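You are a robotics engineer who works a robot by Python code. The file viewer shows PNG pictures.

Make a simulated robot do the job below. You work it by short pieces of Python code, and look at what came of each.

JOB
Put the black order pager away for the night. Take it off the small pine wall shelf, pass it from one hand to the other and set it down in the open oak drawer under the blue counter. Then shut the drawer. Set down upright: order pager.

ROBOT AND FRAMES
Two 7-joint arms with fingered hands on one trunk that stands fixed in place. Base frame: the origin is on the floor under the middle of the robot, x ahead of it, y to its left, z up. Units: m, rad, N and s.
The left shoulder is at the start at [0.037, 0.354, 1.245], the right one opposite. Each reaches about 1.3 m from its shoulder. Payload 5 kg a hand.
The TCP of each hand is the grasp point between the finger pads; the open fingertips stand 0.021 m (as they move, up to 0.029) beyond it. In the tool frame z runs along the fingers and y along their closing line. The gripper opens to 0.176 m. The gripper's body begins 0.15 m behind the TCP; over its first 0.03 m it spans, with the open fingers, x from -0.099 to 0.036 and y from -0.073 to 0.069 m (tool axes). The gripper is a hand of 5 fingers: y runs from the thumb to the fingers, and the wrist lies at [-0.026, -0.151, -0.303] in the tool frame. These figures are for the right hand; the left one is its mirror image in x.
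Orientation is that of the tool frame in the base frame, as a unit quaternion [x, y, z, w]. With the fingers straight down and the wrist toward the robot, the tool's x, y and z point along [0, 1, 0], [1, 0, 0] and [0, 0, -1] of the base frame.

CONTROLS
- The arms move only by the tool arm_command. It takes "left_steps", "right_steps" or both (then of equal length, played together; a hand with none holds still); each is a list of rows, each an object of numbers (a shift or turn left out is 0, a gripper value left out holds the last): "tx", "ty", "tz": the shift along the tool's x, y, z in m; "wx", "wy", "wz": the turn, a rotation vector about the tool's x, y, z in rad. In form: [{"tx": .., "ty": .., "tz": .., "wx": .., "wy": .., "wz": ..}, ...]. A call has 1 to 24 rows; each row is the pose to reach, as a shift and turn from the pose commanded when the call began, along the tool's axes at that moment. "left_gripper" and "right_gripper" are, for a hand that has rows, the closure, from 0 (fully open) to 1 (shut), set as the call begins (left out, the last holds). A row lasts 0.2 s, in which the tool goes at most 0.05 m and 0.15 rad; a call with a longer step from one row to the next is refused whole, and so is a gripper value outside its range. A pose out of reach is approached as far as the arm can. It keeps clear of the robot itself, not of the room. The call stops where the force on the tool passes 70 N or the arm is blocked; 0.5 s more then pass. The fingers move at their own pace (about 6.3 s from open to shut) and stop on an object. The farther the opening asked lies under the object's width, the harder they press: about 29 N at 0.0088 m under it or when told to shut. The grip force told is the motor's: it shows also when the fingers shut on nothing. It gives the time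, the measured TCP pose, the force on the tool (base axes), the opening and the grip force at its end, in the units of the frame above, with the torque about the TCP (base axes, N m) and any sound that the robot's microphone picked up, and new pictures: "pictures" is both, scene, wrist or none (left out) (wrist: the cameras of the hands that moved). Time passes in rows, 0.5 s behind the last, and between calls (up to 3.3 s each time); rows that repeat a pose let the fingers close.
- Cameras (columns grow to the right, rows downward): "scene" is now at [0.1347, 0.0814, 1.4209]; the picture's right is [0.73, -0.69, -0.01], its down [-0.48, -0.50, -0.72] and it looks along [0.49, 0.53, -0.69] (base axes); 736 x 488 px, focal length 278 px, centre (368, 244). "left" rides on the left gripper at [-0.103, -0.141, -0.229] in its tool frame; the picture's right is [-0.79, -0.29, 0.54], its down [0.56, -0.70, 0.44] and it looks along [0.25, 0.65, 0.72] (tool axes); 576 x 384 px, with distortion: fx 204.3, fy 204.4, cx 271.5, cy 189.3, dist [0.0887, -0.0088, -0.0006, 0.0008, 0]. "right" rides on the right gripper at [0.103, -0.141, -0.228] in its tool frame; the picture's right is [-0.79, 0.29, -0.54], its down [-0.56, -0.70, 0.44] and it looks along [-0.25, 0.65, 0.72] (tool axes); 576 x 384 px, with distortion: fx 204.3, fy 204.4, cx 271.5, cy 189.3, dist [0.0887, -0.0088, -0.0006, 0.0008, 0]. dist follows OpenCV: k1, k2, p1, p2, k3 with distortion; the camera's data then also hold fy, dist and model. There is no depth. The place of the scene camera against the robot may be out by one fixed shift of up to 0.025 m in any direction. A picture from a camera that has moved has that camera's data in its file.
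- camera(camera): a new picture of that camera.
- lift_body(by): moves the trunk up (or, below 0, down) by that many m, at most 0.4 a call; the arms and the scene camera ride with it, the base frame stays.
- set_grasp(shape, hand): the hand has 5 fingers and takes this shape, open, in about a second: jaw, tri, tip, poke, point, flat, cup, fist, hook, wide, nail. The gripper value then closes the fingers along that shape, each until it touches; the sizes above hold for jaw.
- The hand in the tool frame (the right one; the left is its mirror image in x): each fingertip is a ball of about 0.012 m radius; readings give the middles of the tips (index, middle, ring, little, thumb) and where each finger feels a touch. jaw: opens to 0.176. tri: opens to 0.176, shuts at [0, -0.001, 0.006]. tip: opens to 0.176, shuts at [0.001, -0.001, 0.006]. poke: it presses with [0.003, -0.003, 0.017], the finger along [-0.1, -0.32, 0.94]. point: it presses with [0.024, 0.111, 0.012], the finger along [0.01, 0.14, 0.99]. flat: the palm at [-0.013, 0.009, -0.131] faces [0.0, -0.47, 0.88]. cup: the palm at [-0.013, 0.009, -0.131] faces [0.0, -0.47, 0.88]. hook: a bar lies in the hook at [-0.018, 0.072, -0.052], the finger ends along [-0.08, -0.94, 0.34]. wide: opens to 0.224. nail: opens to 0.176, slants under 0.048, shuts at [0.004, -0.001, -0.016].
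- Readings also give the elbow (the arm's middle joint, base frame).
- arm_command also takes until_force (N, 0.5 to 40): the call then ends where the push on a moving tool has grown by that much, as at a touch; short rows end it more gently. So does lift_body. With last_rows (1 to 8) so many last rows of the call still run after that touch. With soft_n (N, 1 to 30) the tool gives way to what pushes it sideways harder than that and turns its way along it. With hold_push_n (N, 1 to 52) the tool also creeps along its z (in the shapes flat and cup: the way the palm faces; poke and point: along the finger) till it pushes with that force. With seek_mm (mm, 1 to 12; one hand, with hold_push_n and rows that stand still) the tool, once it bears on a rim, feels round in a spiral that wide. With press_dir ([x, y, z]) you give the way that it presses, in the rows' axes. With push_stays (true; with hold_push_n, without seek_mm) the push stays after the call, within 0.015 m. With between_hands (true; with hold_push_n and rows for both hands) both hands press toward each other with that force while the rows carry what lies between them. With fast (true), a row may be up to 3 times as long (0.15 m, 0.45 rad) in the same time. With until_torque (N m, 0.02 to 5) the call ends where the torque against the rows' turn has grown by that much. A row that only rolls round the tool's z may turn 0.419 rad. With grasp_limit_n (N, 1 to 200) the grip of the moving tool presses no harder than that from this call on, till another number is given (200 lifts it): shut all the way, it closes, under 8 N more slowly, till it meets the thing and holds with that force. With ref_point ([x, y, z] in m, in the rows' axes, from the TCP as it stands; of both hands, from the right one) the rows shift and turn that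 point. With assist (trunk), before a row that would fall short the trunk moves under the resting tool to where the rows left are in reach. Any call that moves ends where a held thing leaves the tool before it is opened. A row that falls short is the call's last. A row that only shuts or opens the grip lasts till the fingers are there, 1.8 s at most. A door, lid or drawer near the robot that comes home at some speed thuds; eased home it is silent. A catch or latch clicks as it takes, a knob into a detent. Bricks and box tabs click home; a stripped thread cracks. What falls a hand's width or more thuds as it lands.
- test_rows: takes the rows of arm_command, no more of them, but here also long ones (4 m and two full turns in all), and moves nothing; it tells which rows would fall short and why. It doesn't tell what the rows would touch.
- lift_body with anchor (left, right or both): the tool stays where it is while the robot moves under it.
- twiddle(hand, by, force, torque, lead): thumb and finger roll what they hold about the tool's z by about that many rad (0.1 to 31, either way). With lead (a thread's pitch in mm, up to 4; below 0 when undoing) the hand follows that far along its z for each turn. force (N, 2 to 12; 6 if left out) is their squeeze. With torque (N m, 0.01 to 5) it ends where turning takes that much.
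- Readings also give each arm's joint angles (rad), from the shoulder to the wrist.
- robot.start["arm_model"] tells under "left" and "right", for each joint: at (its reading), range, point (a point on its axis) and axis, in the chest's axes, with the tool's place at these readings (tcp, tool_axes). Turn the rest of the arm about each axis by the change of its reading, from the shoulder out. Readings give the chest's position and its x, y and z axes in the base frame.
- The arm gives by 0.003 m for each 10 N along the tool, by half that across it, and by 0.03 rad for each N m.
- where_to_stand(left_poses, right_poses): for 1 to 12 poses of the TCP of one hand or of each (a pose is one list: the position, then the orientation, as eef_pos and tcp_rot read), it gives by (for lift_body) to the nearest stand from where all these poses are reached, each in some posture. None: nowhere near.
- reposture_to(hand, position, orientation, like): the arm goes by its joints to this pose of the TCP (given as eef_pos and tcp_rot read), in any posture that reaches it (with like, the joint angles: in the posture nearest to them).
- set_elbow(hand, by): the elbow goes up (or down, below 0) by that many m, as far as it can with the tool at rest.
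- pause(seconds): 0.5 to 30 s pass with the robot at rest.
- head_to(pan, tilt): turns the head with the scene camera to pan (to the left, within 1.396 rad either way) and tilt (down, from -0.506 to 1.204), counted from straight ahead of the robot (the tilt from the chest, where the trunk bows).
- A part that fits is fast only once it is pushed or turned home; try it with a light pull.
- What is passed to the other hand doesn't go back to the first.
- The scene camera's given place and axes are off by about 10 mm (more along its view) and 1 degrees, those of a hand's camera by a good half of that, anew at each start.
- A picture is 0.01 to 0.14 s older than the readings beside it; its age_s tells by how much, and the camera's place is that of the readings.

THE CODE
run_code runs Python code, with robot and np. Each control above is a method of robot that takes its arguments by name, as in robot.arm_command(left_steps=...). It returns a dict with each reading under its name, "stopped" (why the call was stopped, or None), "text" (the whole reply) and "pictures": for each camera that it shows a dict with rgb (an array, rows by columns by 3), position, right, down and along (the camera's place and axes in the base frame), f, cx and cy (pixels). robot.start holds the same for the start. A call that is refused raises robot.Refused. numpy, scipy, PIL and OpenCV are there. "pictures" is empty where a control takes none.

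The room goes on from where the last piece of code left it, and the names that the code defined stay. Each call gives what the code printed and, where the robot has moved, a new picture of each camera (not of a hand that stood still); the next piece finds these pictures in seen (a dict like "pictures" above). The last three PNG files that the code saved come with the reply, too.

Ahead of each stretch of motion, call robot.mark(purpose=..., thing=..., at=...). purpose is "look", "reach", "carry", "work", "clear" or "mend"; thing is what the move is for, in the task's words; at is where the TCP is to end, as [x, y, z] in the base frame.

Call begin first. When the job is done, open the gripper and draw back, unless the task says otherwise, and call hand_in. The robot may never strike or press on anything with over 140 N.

Request:
begin()

```text
The code runs in /workdir/runs/start0.
time: 0.0
left_eef_pos: [0.4284, 0.6399, 1.4609]
left_tcp_rot: [0.707, 0.707, 0.001, -0.001]
left_wrist_force: [-0.3, 0.3, 0.3]
left_torque: [0.02, -0.01, 0.01]
left_opening: 0.1757
left_grip_force: 0.1
left_shape: jaw
left_fingertips: [[-0.0111, 0.1, 0.0058], [0.0193, 0.0995, 0.0068], [0.0481, 0.1012, -0.0003], [0.0746, 0.098, -0.0313], [-0.0001, -0.1013, 0.0043]]
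left_joint angles: [0.337, 1.838, 0.791, 1.826, 1.92, -1.868, 0.459]
left_elbow: [0.0185, 0.8307, 1.4048]
right_eef_pos: [0.8642, 0.0112, 1.5154]
right_tcp_rot: [0.708, 0.706, -0.001, 0.0]
right_wrist_force: [0.2, -0.3, 0.2]
right_torque: [0.0, 0.0, 0.02]
right_opening: 0.1757
right_grip_force: 0.0
right_shape: jaw
right_fingertips: [[0.0107, 0.1004, 0.0058], [-0.0187, 0.1, 0.0069], [-0.048, 0.1018, 0.001], [-0.0751, 0.0977, -0.0318], [0.001, -0.1013, 0.0042]]
right_joint angles: [2.325, -0.073, -1.426, 0.625, -1.676, 1.677, -2.447]
right_elbow: [0.4163, -0.2811, 1.5612]
trunk travel left (down, up): [-0.404, 0.397]
chest position: [0.0345, 0.0006, 1.2459]
chest axes: [[0.9966, -0.0001, -0.0825], [0.0, 1.0, -0.0002], [0.0825, 0.0002, 0.9966]]
head pan, tilt: [0.813, 0.757]
at 0 s; pictures: scene, right, left
```

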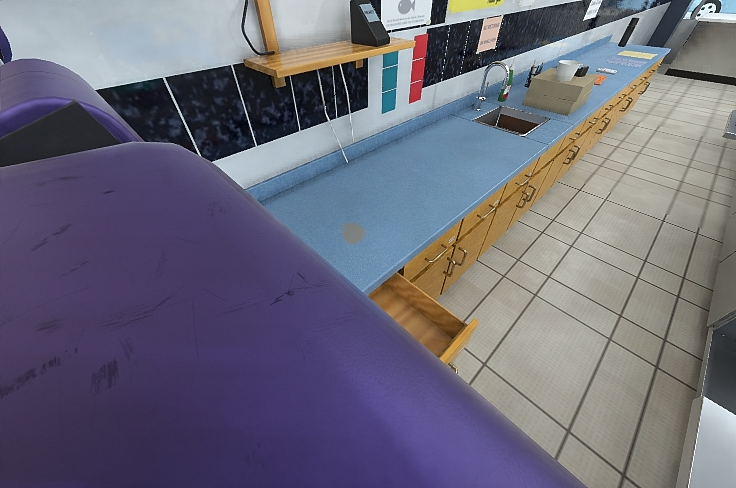

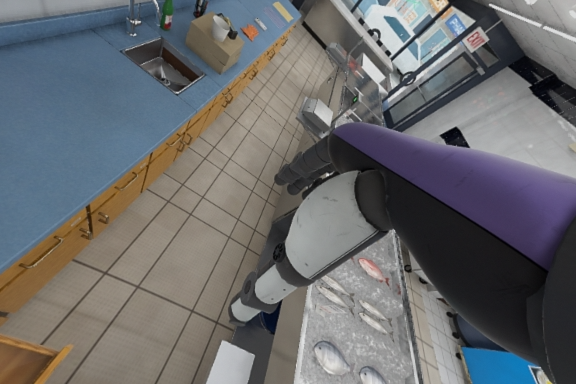

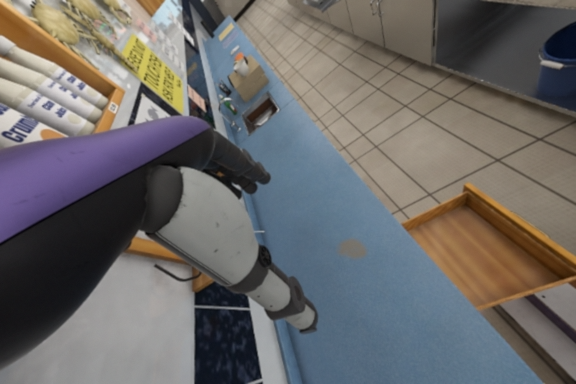

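```python
import json, cv2
from PIL import Image
s=robot.start
for k,v in s.items():
    if k!='pictures' and k!='text': print(k, v)
for n,p in s['pictures'].items():
    print(n,{k:(v if k!='rgb' else v.shape) for k,v in p.items()})
def save(p,name,crop=None,z=2):
    im=Image.fromarray(np.asarray(p['rgb']).astype(np.uint8))
    if crop: im=im.crop(crop)
    im=im.resize((int(im.width*z),int(im.height*z)),Image.LANCZOS); im.save(name)
save(s['pictures']['scene'],'a.png',(220,0,460,130),5)
save(s['pictures']['left'],'b.png',None,2)
print([m for m in dir(robot) if not m.startswith('_')])
```

```text
stopped None
time 0.0
left_eef_pos [0.4284, 0.6399, 1.4609]
left_tcp_rot [0.707, 0.707, 0.001, -0.001]
left_wrist_force [-0.3, 0.3, 0.3]
left_torque [0.02, -0.01, 0.01]
left_opening 0.1757
left_grip_force 0.1
left_shape jaw
left_fingertips [[-0.0111, 0.1, 0.0058], [0.0193, 0.0995, 0.0068], [0.0481, 0.1012, -0.0003], [0.0746, 0.098, -0.0313], [-0.0001, -0.1013, 0.0043]]
left_joint angles [0.337, 1.838, 0.791, 1.826, 1.92, -1.868, 0.459]
left_elbow [0.0185, 0.8307, 1.4048]
right_eef_pos [0.8642, 0.0112, 1.5154]
right_tcp_rot [0.708, 0.706, -0.001, 0.0]
right_wrist_force [0.2, -0.3, 0.2]
right_torque [0.0, 0.0, 0.02]
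right_opening 0.1757
right_grip_force 0.0
right_shape jaw
right_fingertips [[0.0107, 0.1004, 0.0058], [-0.0187, 0.1, 0.0069], [-0.048, 0.1018, 0.001], [-0.0751, 0.0977, -0.0318], [0.001, -0.1013, 0.0042]]
right_joint angles [2.325, -0.073, -1.426, 0.625, -1.676, 1.677, -2.447]
right_elbow [0.4163, -0.2811, 1.5612]
trunk travel left (down, up) [-0.404, 0.397]
chest position [0.0345, 0.0006, 1.2459]
chest axes [[0.9966, -0.0001, -0.0825], [0.0, 1.0, -0.0002], [0.0825, 0.0002, 0.9966]]
head pan, tilt [0.813, 0.757]
arm_model {'left': {'at': [0.3365, 1.83748, 0.79098, 1.82614, 1.92004, -1.86803, 0.4592], 'range': [[-1.15192, 2.96706], [-0.40143, 2.56563], [-2.56563, 2.56563], [0.03491, 2.51327], [-2.86234, 2.86234], [-2.00713, 2.00713], [-3.00197, 3.00197]], 'point': [[0.0021, 0.2682, -0.0005], [0.0021, 0.3539, -0.0005], [-0.0114, 0.4984, 0.0366], [-0.0275, 0.8285, 0.1557], [0.0372, 0.7984, 0.2899], [0.1731, 0.6652, 0.5388], [0.2103, 0.6652, 0.4983]], 'axis': [[0.0, -1.0, -0.0002], [0.9391, 0.0, 0.3437], [0.0906, -0.9646, -0.2477], [0.9008, 0.1854, -0.3926], [-0.4337, 0.4252, -0.7944], [-0.3267, -0.8959, -0.3011], [-0.6759, -0.0012, 0.737]], 'slides': [False, False, False, False, False, False, False], 'tcp': [0.3523, 0.6394, 0.252], 'tool_axes': [[0.0, 1.0, 0.0017], [0.9954, -0.0002, 0.0963], [0.0963, 0.0017, -0.9954]]}, 'right': {'at': [2.32408, -0.07348, -1.42524, 0.62413, -1.67552, 1.67639, -2.4466], 'range': [[-1.15192, 2.96706], [-0.40143, 2.56563], [-2.56563, 2.56563], [0.03491, 2.51327], [-2.86234, 2.86234], [-2.00713, 2.00713], [-3.00197, 3.00197]], 'point': [[0.0021, -0.2686, -0.0006], [0.0022, -0.3544, -0.0006], [0.1096, -0.3434, 0.1031], [0.3547, -0.2815, 0.3471], [0.4474, -0.2155, 0.4479], [0.6018, -0.0162, 0.6339], [0.639, -0.0163, 0.5934]], 'axis': [[0.0, -1.0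, -0.0002], [0.6945, 0.0001, -0.7195], [0.7176, 0.0733, 0.6926], [-0.6795, -0.1448, 0.7193], [0.4928, 0.6362, 0.5936], [-0.4696, 0.7688, -0.4341], [0.6765, -0.0027, -0.7364]], 'slides': [False, False, False, False, False, False, False], 'tcp': [0.7813, 0.0093, 0.3473], 'tool_axes': [[0.0026, 1.0, -0.0012], [0.9953, -0.0025, 0.0971], [0.0971, -0.0015, -0.9953]]}}
scene {'position': array([0.1347, 0.0814, 1.4209]), 'right': array([ 0.726 , -0.6876, -0.0103]), 'down': array([-0.4829, -0.4991, -0.7195]), 'along': array([ 0.4896,  0.5273, -0.6944]), 'f': 278.1, 'cx': 368.0, 'cy': 244.0, 'age_s': 0.041, 'rgb': (488, 736, 3)}
right {'position': array([0.7219, 0.1123, 1.7419]), 'right': array([ 0.2843, -0.7911,  0.5416]), 'down': array([-0.7029, -0.5562, -0.4435]), 'along': array([ 0.652 , -0.2546, -0.7142]), 'f': 204.3, 'cx': 271.5, 'cy': 189.3, 'fy': 204.4, 'dist': array([ 0.0887, -0.0088, -0.0006,  0.0008,  0.    ]), 'model': 'radial', 'age_s': 0.032, 'rgb': (384, 576, 3)}
left {'position': array([0.2871, 0.5377, 1.6908]), 'right': array([-0.2869, -0.79  , -0.5418]), 'down': array([-0.7028,  0.5579, -0.4413]), 'along': array([ 0.6509,  0.2543, -0.7152]), 'f': 204.3, 'cx': 271.5, 'cy': 189.3, 'fy': 204.4, 'dist': array([ 0.0887, -0.0088, -0.0006,  0.0008,  0.    ]), 'model': 'radial', 'age_s': 0.031, 'rgb': (384, 576, 3)}
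['Refused', 'start']
at 0 s; pictures: a.png, b.png
```

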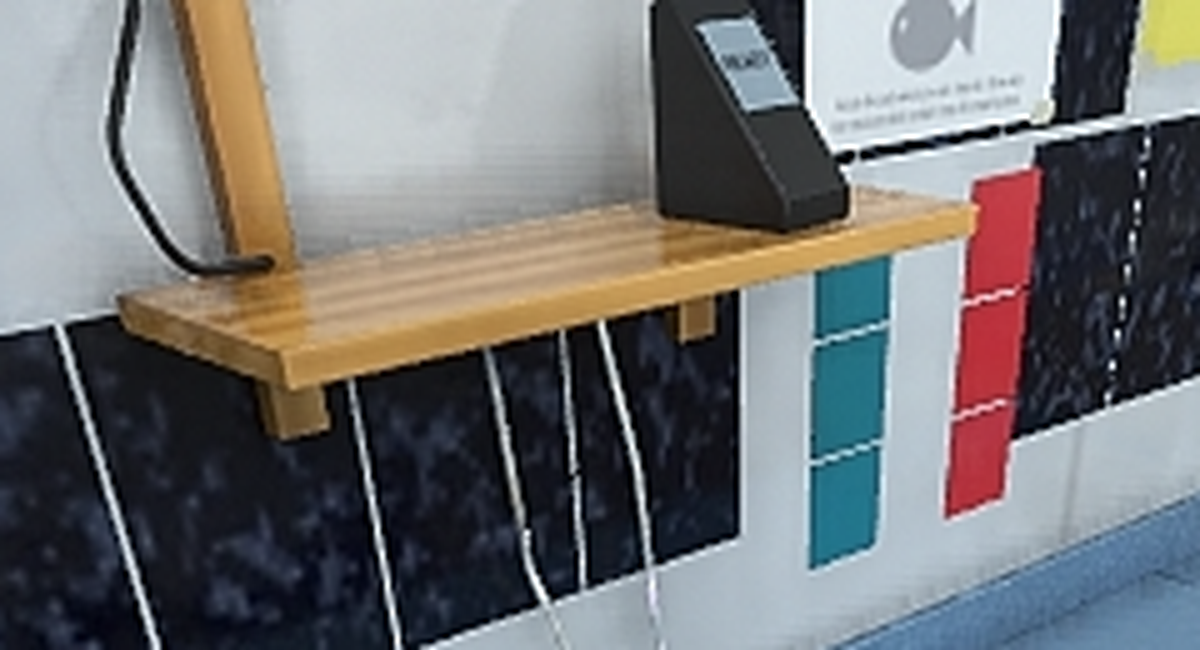

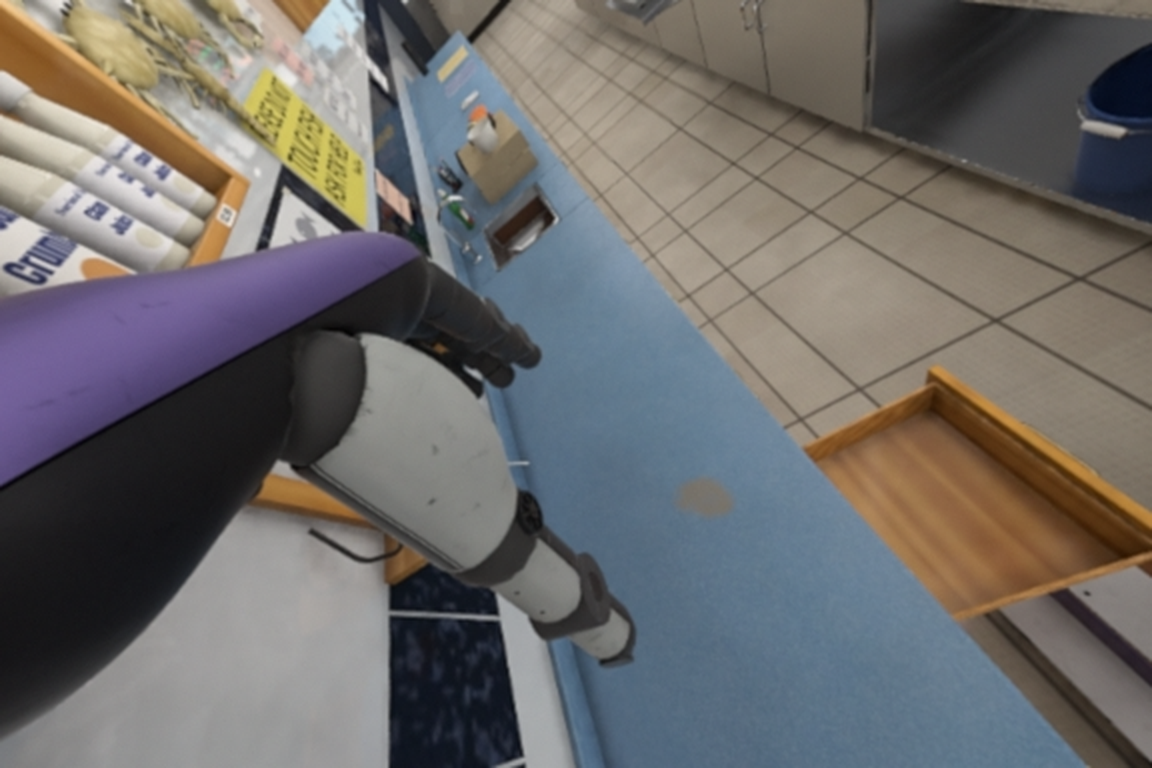

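```python
from scipy.spatial.transform import Rotation as Rot, Slerp
np.set_printoptions(precision=4,suppress=True,linewidth=160)
P={}
for n,p in s['pictures'].items(): P[n+'0']=p
def ray(p,u,v):
    if 'dist' in p:
        K=np.array([[p['f'],0,p['cx']],[0,p['fy'],p['cy']],[0,0,1.]])
        x,y=cv2.undistortPointsIter(np.array([[[u,v]]],float),K,np.array(p['dist'],float),None,None,(3,100,1e-9))[0,0]
    else:
        x=(u-p['cx'])/p['f']; y=(v-p['cy'])/p['f']
    d=x*np.array(p['right'])+y*np.array(p['down'])+np.array(p['along'])
    return np.array(p['position']),d/np.linalg.norm(d)
def proj(p,X):
    X=np.atleast_2d(np.array(X,float))-p['position']
    c=np.stack([X@p['right'],X@p['down'],X@p['along']],1)
    if 'dist' in p:
        K=np.array([[p['f'],0,p['cx']],[0,p['fy'],p['cy']],[0,0,1.]])
        return cv2.projectPoints(c,np.zeros(3),np.zeros(3),K,np.array(p['dist'],float))[0][:,0]
    return np.stack([p['cx']+p['f']*c[:,0]/c[:,2],p['cy']+p['f']*c[:,1]/c[:,2]],1)
def onplane(p,u,v,ax,val):
    o,d=ray(p,u,v); return o+d*(val-o[ax])/d[ax]
def tri(obs):
    A=np.zeros((3,3));b=np.zeros(3)
    for p,u,v in obs:
        o,d=ray(p,u,v);M=np.eye(3)-np.outer(d,d);A+=M;b+=M@o
    X=np.linalg.solve(A,b)
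    return X,[np.round(proj(p,X)[0]-[u,v],1) for p,u,v in obs]
print('stain',tri([(P['scene0'],352,234),(P['left0'],353,248.5)]))
print('drawer corner',tri([(P['scene0'],476,320),(P['left0'],467,184),(P['right0'],70,346)]))
print('sink',tri([(P['scene0'],524,137),(P['left0'],280,110),(P['right0'],178,95)]))
robot.mark(purpose='look',thing='order pager',at=s['left_eef_pos'])
r=robot.head_to(pan=0.85,tilt=0.2)
print(r['text']); P['s1']=r['pictures']['scene']; print({k:v for k,v in P['s1'].items() if k!='rgb'})
```

```text
stain (array([0.5725, 0.6273, 0.7967]), [array([ 0.8, -0.3]), array([0.1, 0.8])])
drawer corner (array([0.6414, 0.1636, 0.7097]), [array([4.9, 4. ]), array([-7.2, -1.2]), array([-7.2,  6.3])])
sink (array([1.7678, 0.5602, 0.7804]), [array([4.3, 1.7]), array([-2. , -0.8]), array([-3.8,  0.2])])
time: 1.4
left_eef_pos: [0.4281, 0.6401, 1.4609]
left_tcp_rot: [0.707, 0.707, 0.0, -0.002]
left_wrist_force: [-0.6, 0.2, 0.4]
left_torque: [0.01, -0.04, 0.01]
left_opening: 0.1757
left_grip_force: 0.0
left_shape: jaw
left_fingertips: [[-0.0111, 0.1, 0.0058], [0.0193, 0.0995, 0.0068], [0.0481, 0.1012, -0.0003], [0.0746, 0.098, -0.0313], [-0.0001, -0.1013, 0.0043]]
left_joint angles: [0.337, 1.836, 0.789, 1.827, 1.92, -1.868, 0.459]
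left_elbow: [0.0222, 0.8289, 1.403]
right_eef_pos: [0.8637, 0.0111, 1.5154]
right_tcp_rot: [0.709, 0.705, -0.002, 0.0]
right_wrist_force: [0.1, -0.2, 0.4]
right_torque: [-0.03, -0.03, 0.0]
right_opening: 0.1758
right_grip_force: 0.0
right_shape: jaw
right_fingertips: [[0.0107, 0.1004, 0.0058], [-0.0187, 0.1, 0.0069], [-0.048, 0.1018, 0.001], [-0.0751, 0.0977, -0.0318], [0.001, -0.1013, 0.0042]]
right_joint angles: [2.325, -0.075, -1.426, 0.621, -1.676, 1.677, -2.449]
right_elbow: [0.4155, -0.2812, 1.561]
trunk travel left (down, up): [-0.404, 0.397]
chest position: [0.0343, 0.0006, 1.2459]
chest axes: [[0.9966, -0.0001, -0.0824], [0.0, 1.0, -0.0002], [0.0824, 0.0002, 0.9966]]
head pan, tilt: [0.85, 0.199]
{'position': array([0.1462, 0.0998, 1.4908]), 'right': array([ 0.7509, -0.6603, -0.0106]), 'down': array([-0.1446, -0.1487, -0.9783]), 'along': array([ 0.6444,  0.7361, -0.2071]), 'f': 278.1, 'cx': 368.0, 'cy': 244.0, 'age_s': 0.044}
at 1 s; pictures: scene
```

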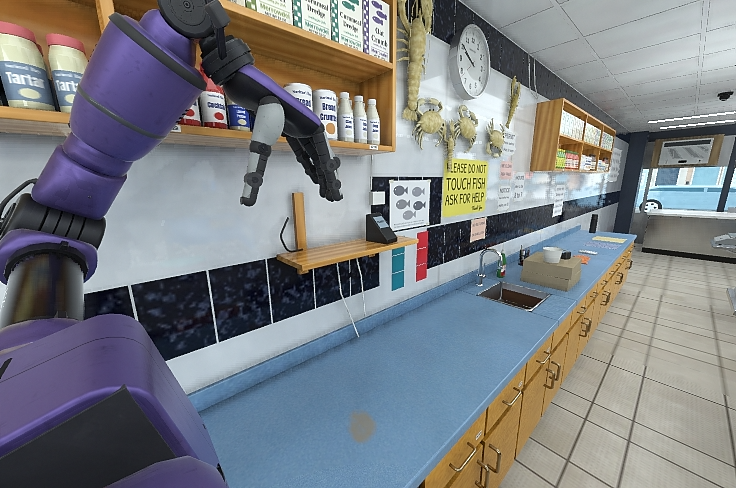

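```python
def grid(p,name,crop,z=6,step=10,pts=None,gamma=1.0):
    a=np.asarray(p['rgb']).astype(np.float32)
    a=(255*(a/255)**gamma).astype(np.uint8)
    x0,y0,x1,y1=crop
    im=cv2.resize(a[y0:y1,x0:x1],None,fx=z,fy=z,interpolation=cv2.INTER_CUBIC)
    im=np.ascontiguousarray(im)
    for x in range((x0//step+1)*step,x1,step):
        X=int((x-x0+0.5)*z); cv2.line(im,(X,0),(X,8),(255,0,0),1); cv2.putText(im,str(x),(X-12,20),0,0.35,(255,0,0),1)
        for y in range((y0//step+1)*step,y1,step):
            cv2.circle(im,(X,int((y-y0+.5)*z)),1,(255,0,0),-1)
    for y in range((y0//step+1)*step,y1,step):
        Y=int((y-y0+.5)*z); cv2.line(im,(0,Y),(8,Y),(255,0,0),1); cv2.putText(im,str(y),(10,Y+4),0,0.35,(255,0,0),1)
    if pts is not None:
        for u,v in pts: cv2.circle(im,(int((u-x0+.5)*z),int((v-y0+.5)*z)),3,(0,255,0),1)
    Image.fromarray(im).save(name)
def avg(cam,n=6):
    ps=[robot.camera(camera=cam)['pictures'][cam] for i in range(n)]
    p=dict(ps[-1]); p['rgb']=np.mean([np.asarray(q['rgb'],float) for q in ps],0); return p
P['s1']=avg('scene')
grid(P['s1'],'a.png',(350,200,430,260),14,5,gamma=0.6)
grid(P['s1'],'b.png',(260,130,440,350),5,10)
grid(P['scene0'],'c.png',(335,0,425,60),14,5,gamma=0.6)
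```

```text
at 1 s; pictures: a.png, b.png, c.png
```

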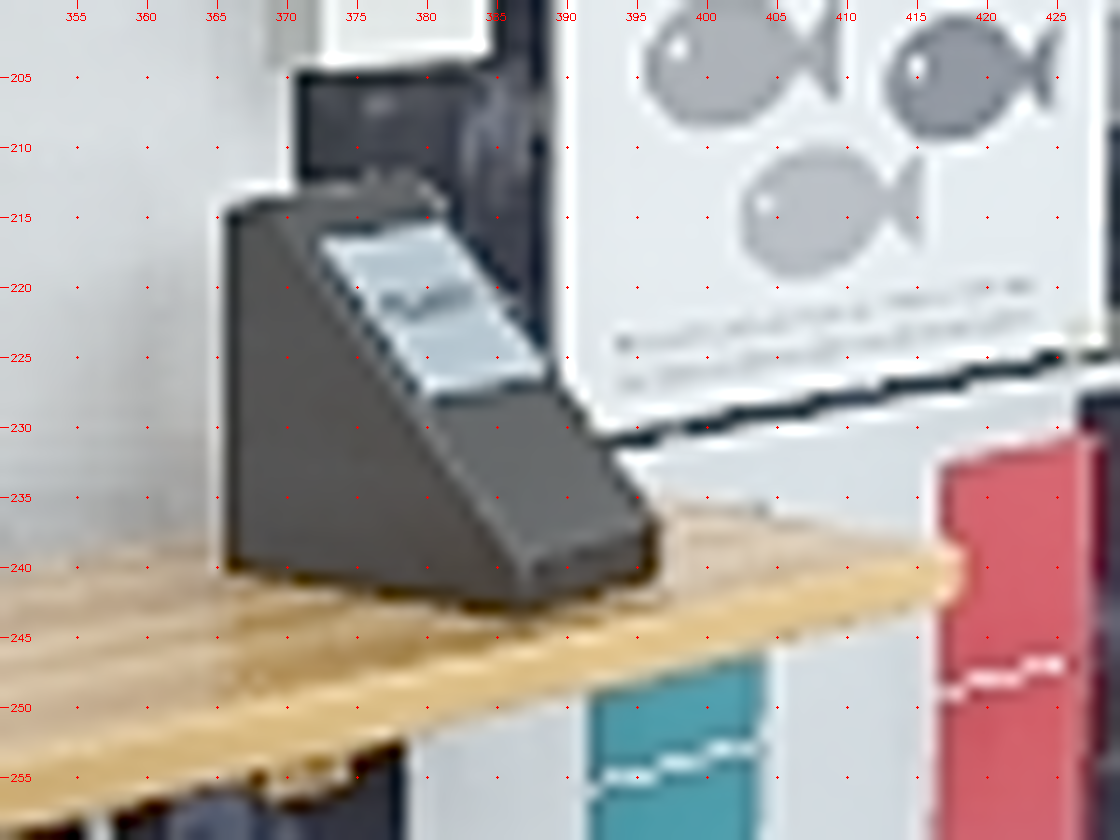

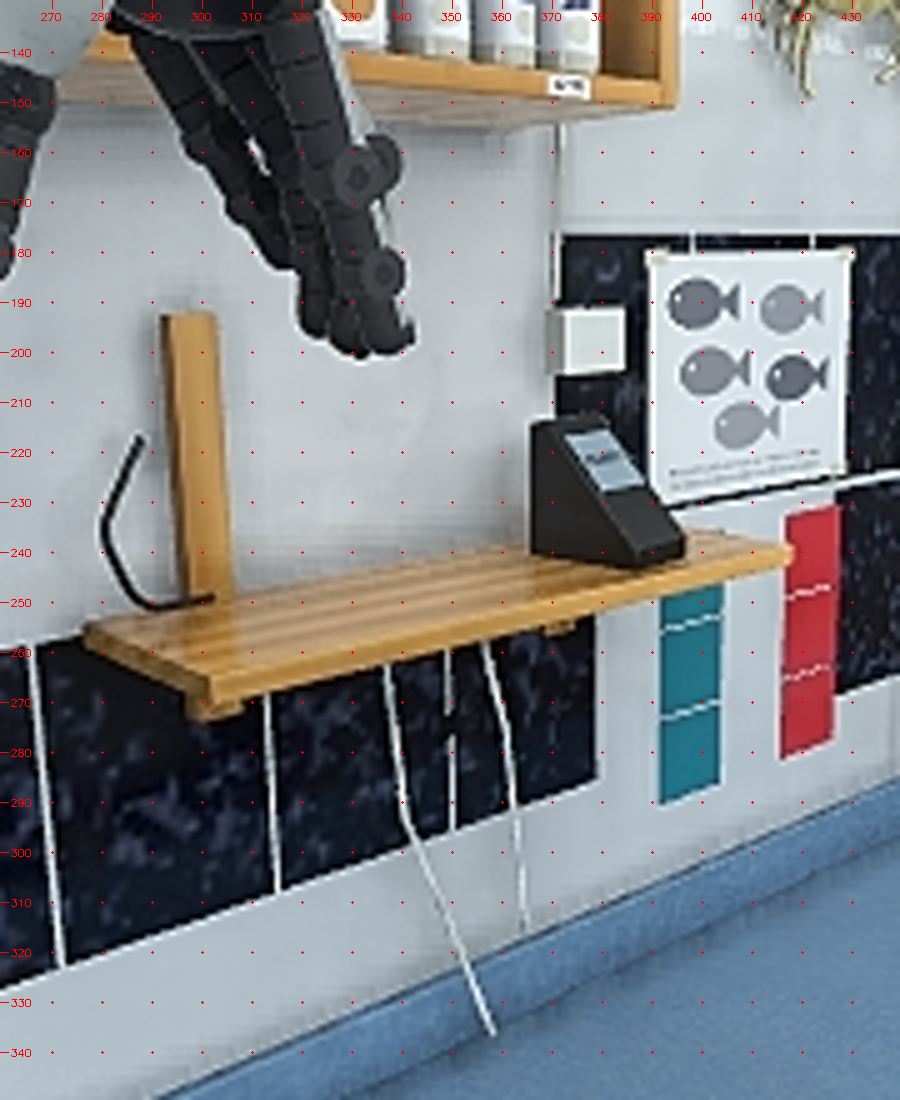

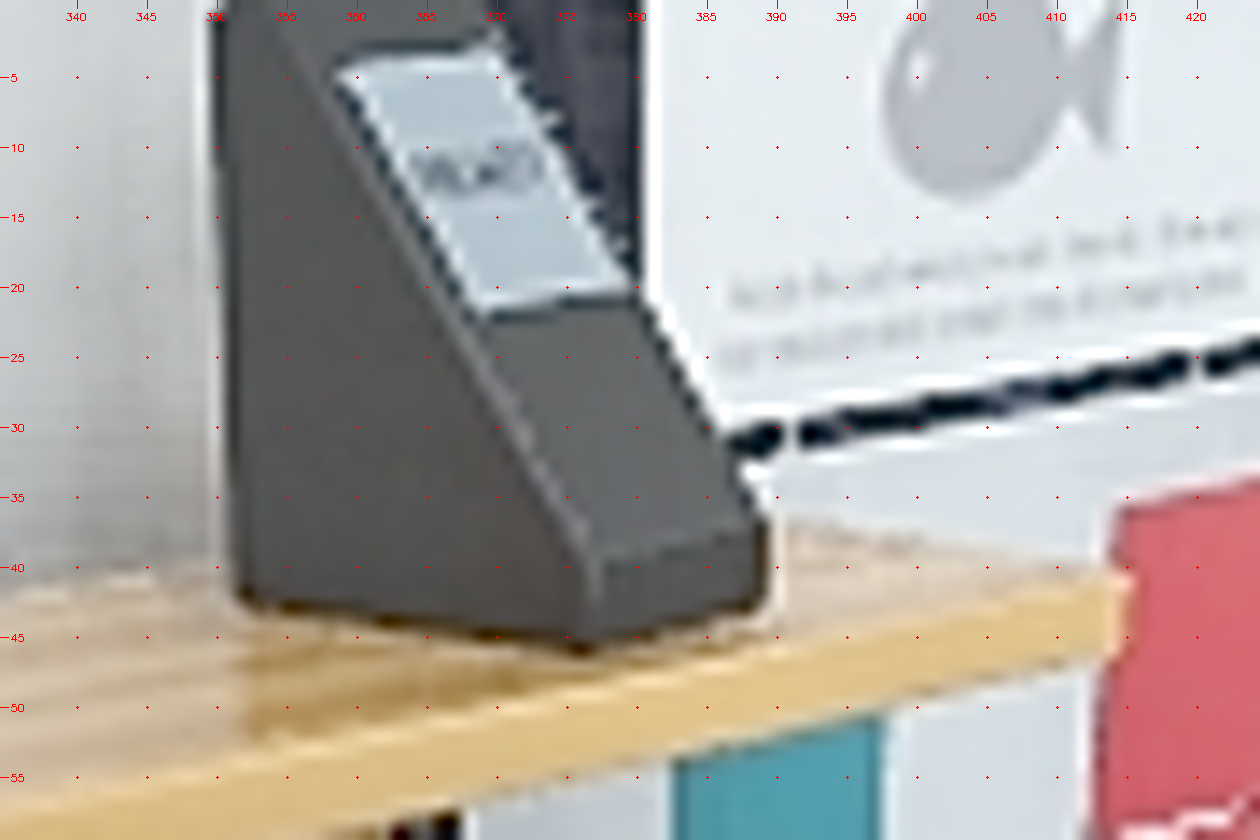

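```python
S0,S1,L0,R0=P['scene0'],P['s1'],P['left0'],P['right0']
for n,a,b in [('scrTL',(358.7,4.6),(372.3,216.6)),('scrTR',(369.4,3),(380.8,215.5)),('scrBL',(368.6,21.8),(380,227.8)),('scrBR',(379.2,20),(388.4,226.3)),
 ('pgFL',(376.8,46.3),(387.2,243.2)),('pgBL',(351.2,42.8),(365.7,240.3)),('shFR',(415,40.5),(418,238.8)),('shFL',(277,70),(301.8,265)),('shBL',(244,59),(276.5,254.5)),('stain',(352,234),(361,427))]:
    print(n,tri([(S0,*a),(S1,*b)]))
P['l1']=avg('left');P['r1']=avg('right')
grid(P['l1'],'a.png',(110,150,330,384),5,10,gamma=0.8)
grid(P['l1'],'b.png',(380,160,576,384),5,10,gamma=0.8)
grid(S0,'c.png',(330,200,520,400),5,10,gamma=0.8)
```

```text
scrTL (array([1.0238, 1.0698, 1.3456]), [array([ 0.1, -0. ]), array([-0.1, -0. ])])
scrTR (array([1.0627, 1.0535, 1.3488]), [array([ 0.3, -0. ]), array([-0.2,  0. ])])
scrBL (array([1.0006, 0.9936, 1.303 ]), [array([ 0.1, -0. ]), array([-0.1, -0. ])])
scrBR (array([1.0525, 0.9921, 1.3044]), [array([ 0.2, -0. ]), array([-0.1, -0. ])])
pgFL (array([1.035 , 0.9839, 1.2286]), [array([ 0.5, -0.1]), array([-0.4,  0. ])])
pgBL (array([0.9925, 1.0838, 1.2341]), [array([ 0.2, -0. ]), array([-0.1, -0. ])])
shFR (array([1.1943, 0.9321, 1.235 ]), [array([ 0.2, -0. ]), array([-0.2,  0. ])])
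shFL (array([0.5722, 0.924 , 1.2304]), [array([-0.4,  0. ]), array([ 0.3, -0. ])])
shBL (array([0.5627, 1.1063, 1.2353]), [array([-0.1, -0. ]), array([ 0.1, -0. ])])
stain (array([0.6269, 0.6967, 0.7169]), [array([ 0.6, -0.1]), array([-0.6,  0.1])])
at 1 s; pictures: a.png, b.png, c.png
```

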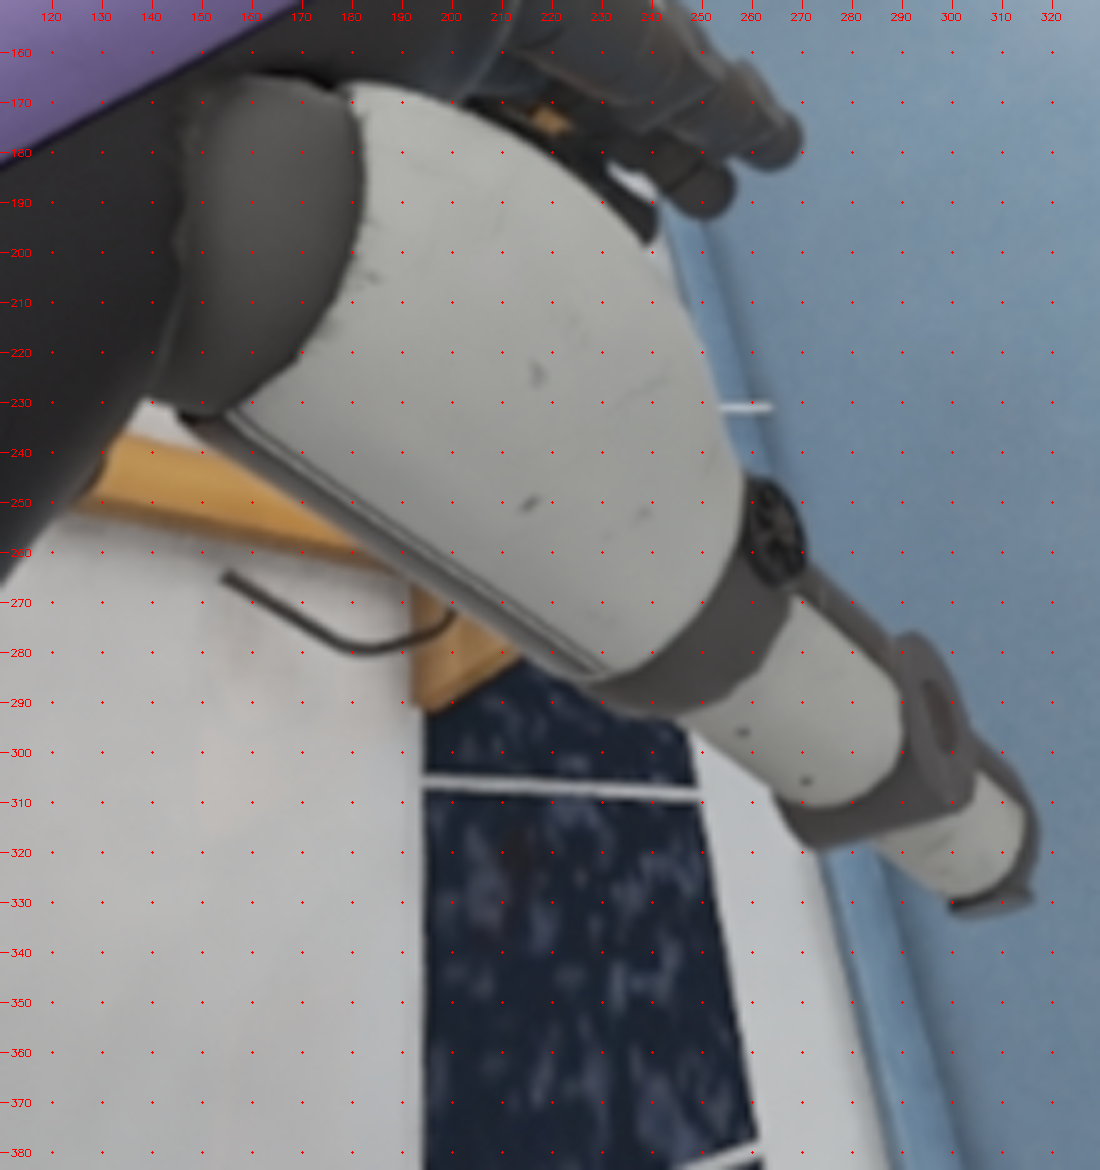

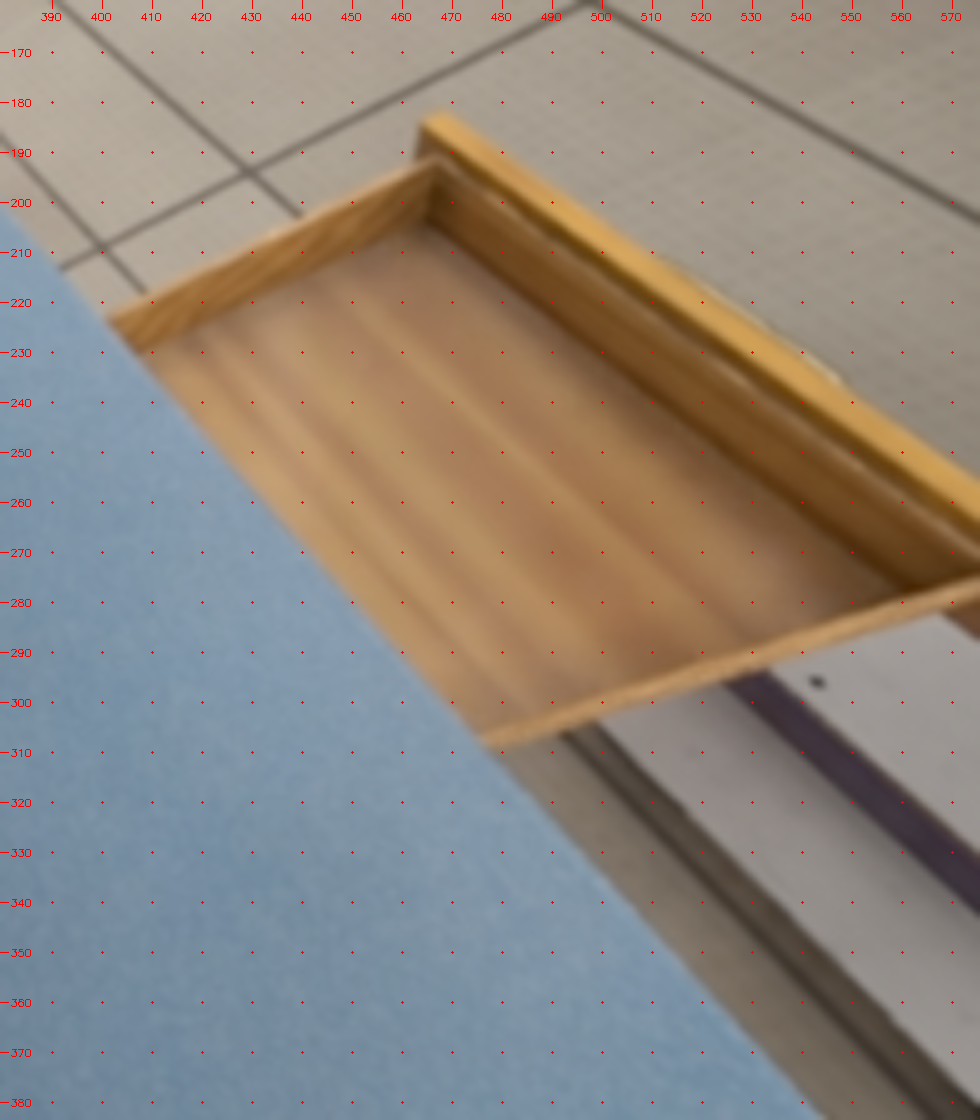

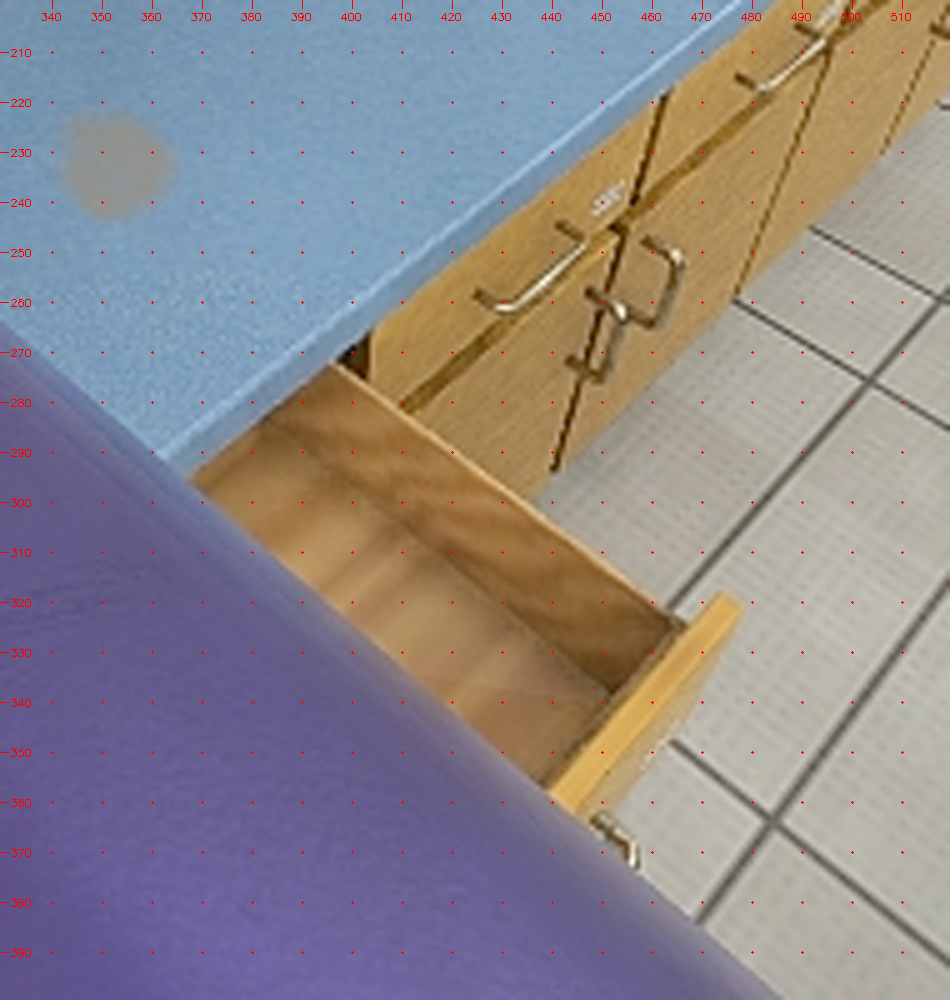

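```python
robot.mark(purpose='look',thing='open oak drawer',at=s['left_eef_pos'])
r=robot.head_to(pan=0.1,tilt=0.95)
P['s2']=avg('scene'); print({k:v for k,v in P['s2'].items() if k!='rgb'})
grid(P['r1'],'b.png',(0,180,240,384),5,10,gamma=0.8)
save(P['r1'],'c.png',None,2)
```

```text
{'position': array([0.1531, 0.0096, 1.4008]), 'right': array([ 0.098 , -0.9952, -0.0013]), 'down': array([-0.8168, -0.0797, -0.5714]), 'along': array([ 0.5686,  0.057 , -0.8206]), 'f': 278.1, 'cx': 368.0, 'cy': 244.0, 'age_s': 0.044}
at 3 s; pictures: scene, b.png, c.png
```

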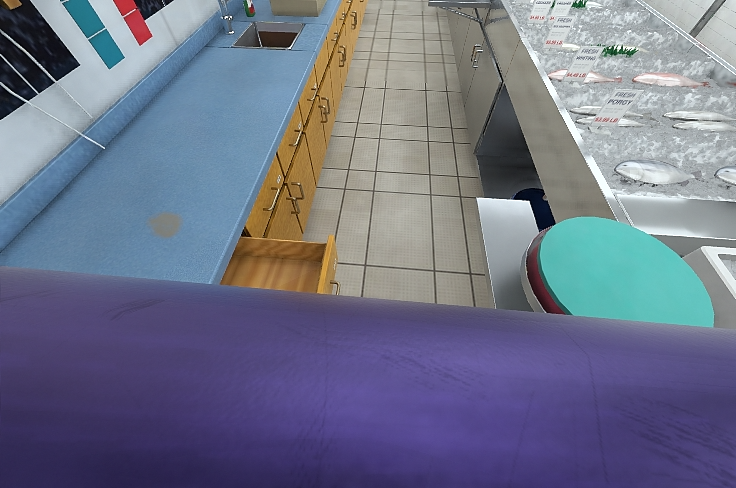

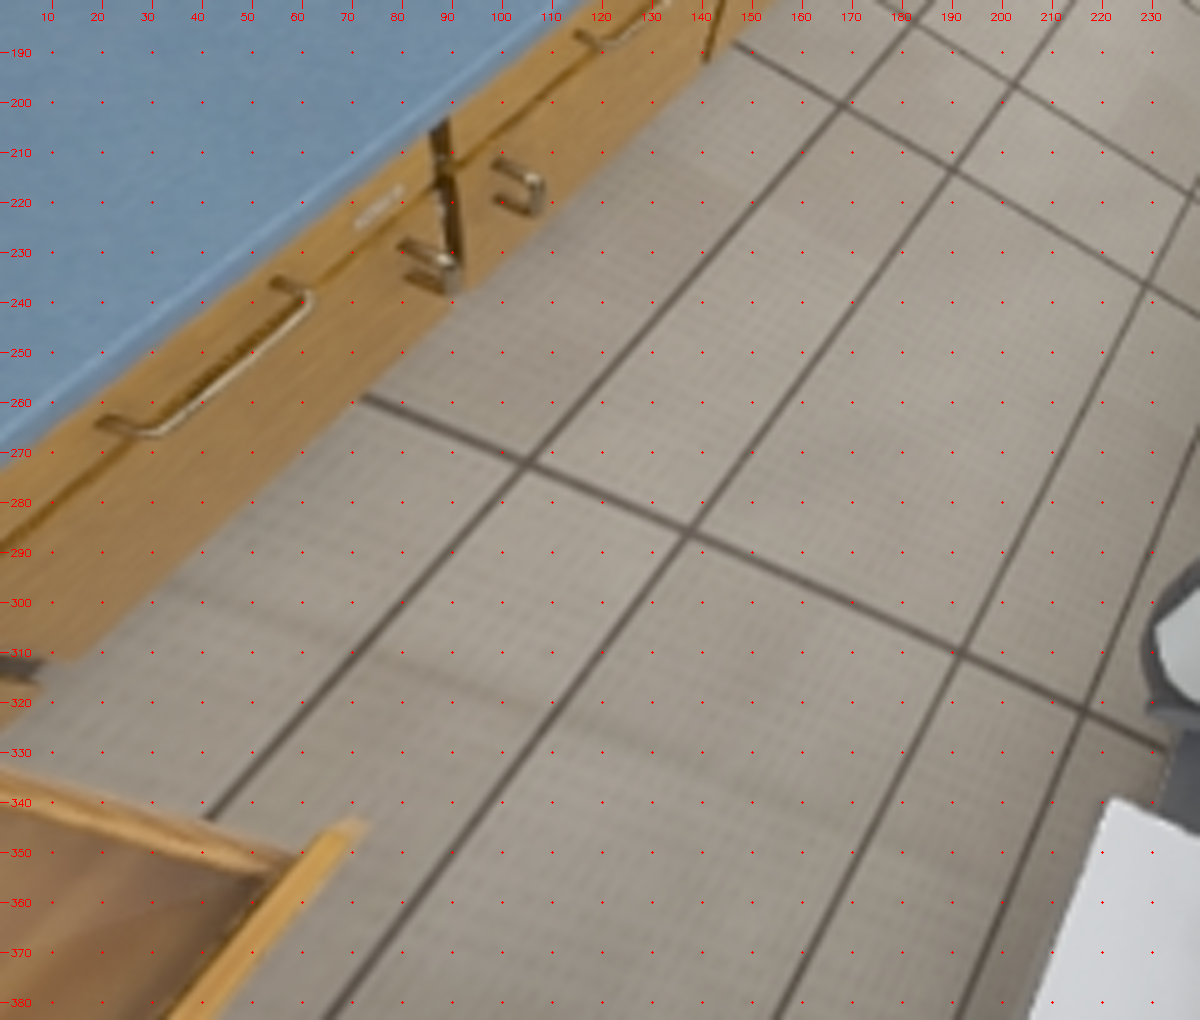

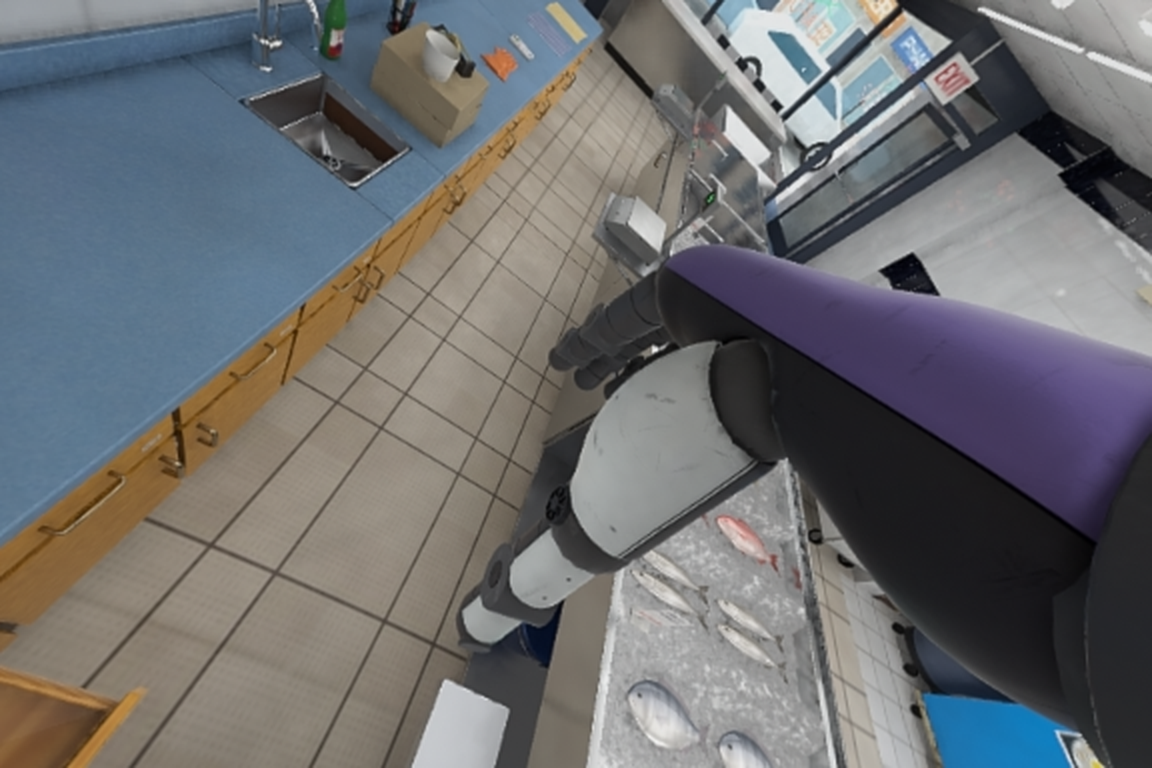

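```python
S2,L1,R1=P['s2'],P['l1'],P['r1']
grid(S2,'a.png',(200,130,400,310),6,10,gamma=0.8)
grid(S2,'b.png',(60,0,340,250),4,10,gamma=0.8)
grid(S2,'c.png',(320,100,620,330),4,10,gamma=0.8)
```

```text
at 3 s; pictures: a.png, b.png, c.png
```

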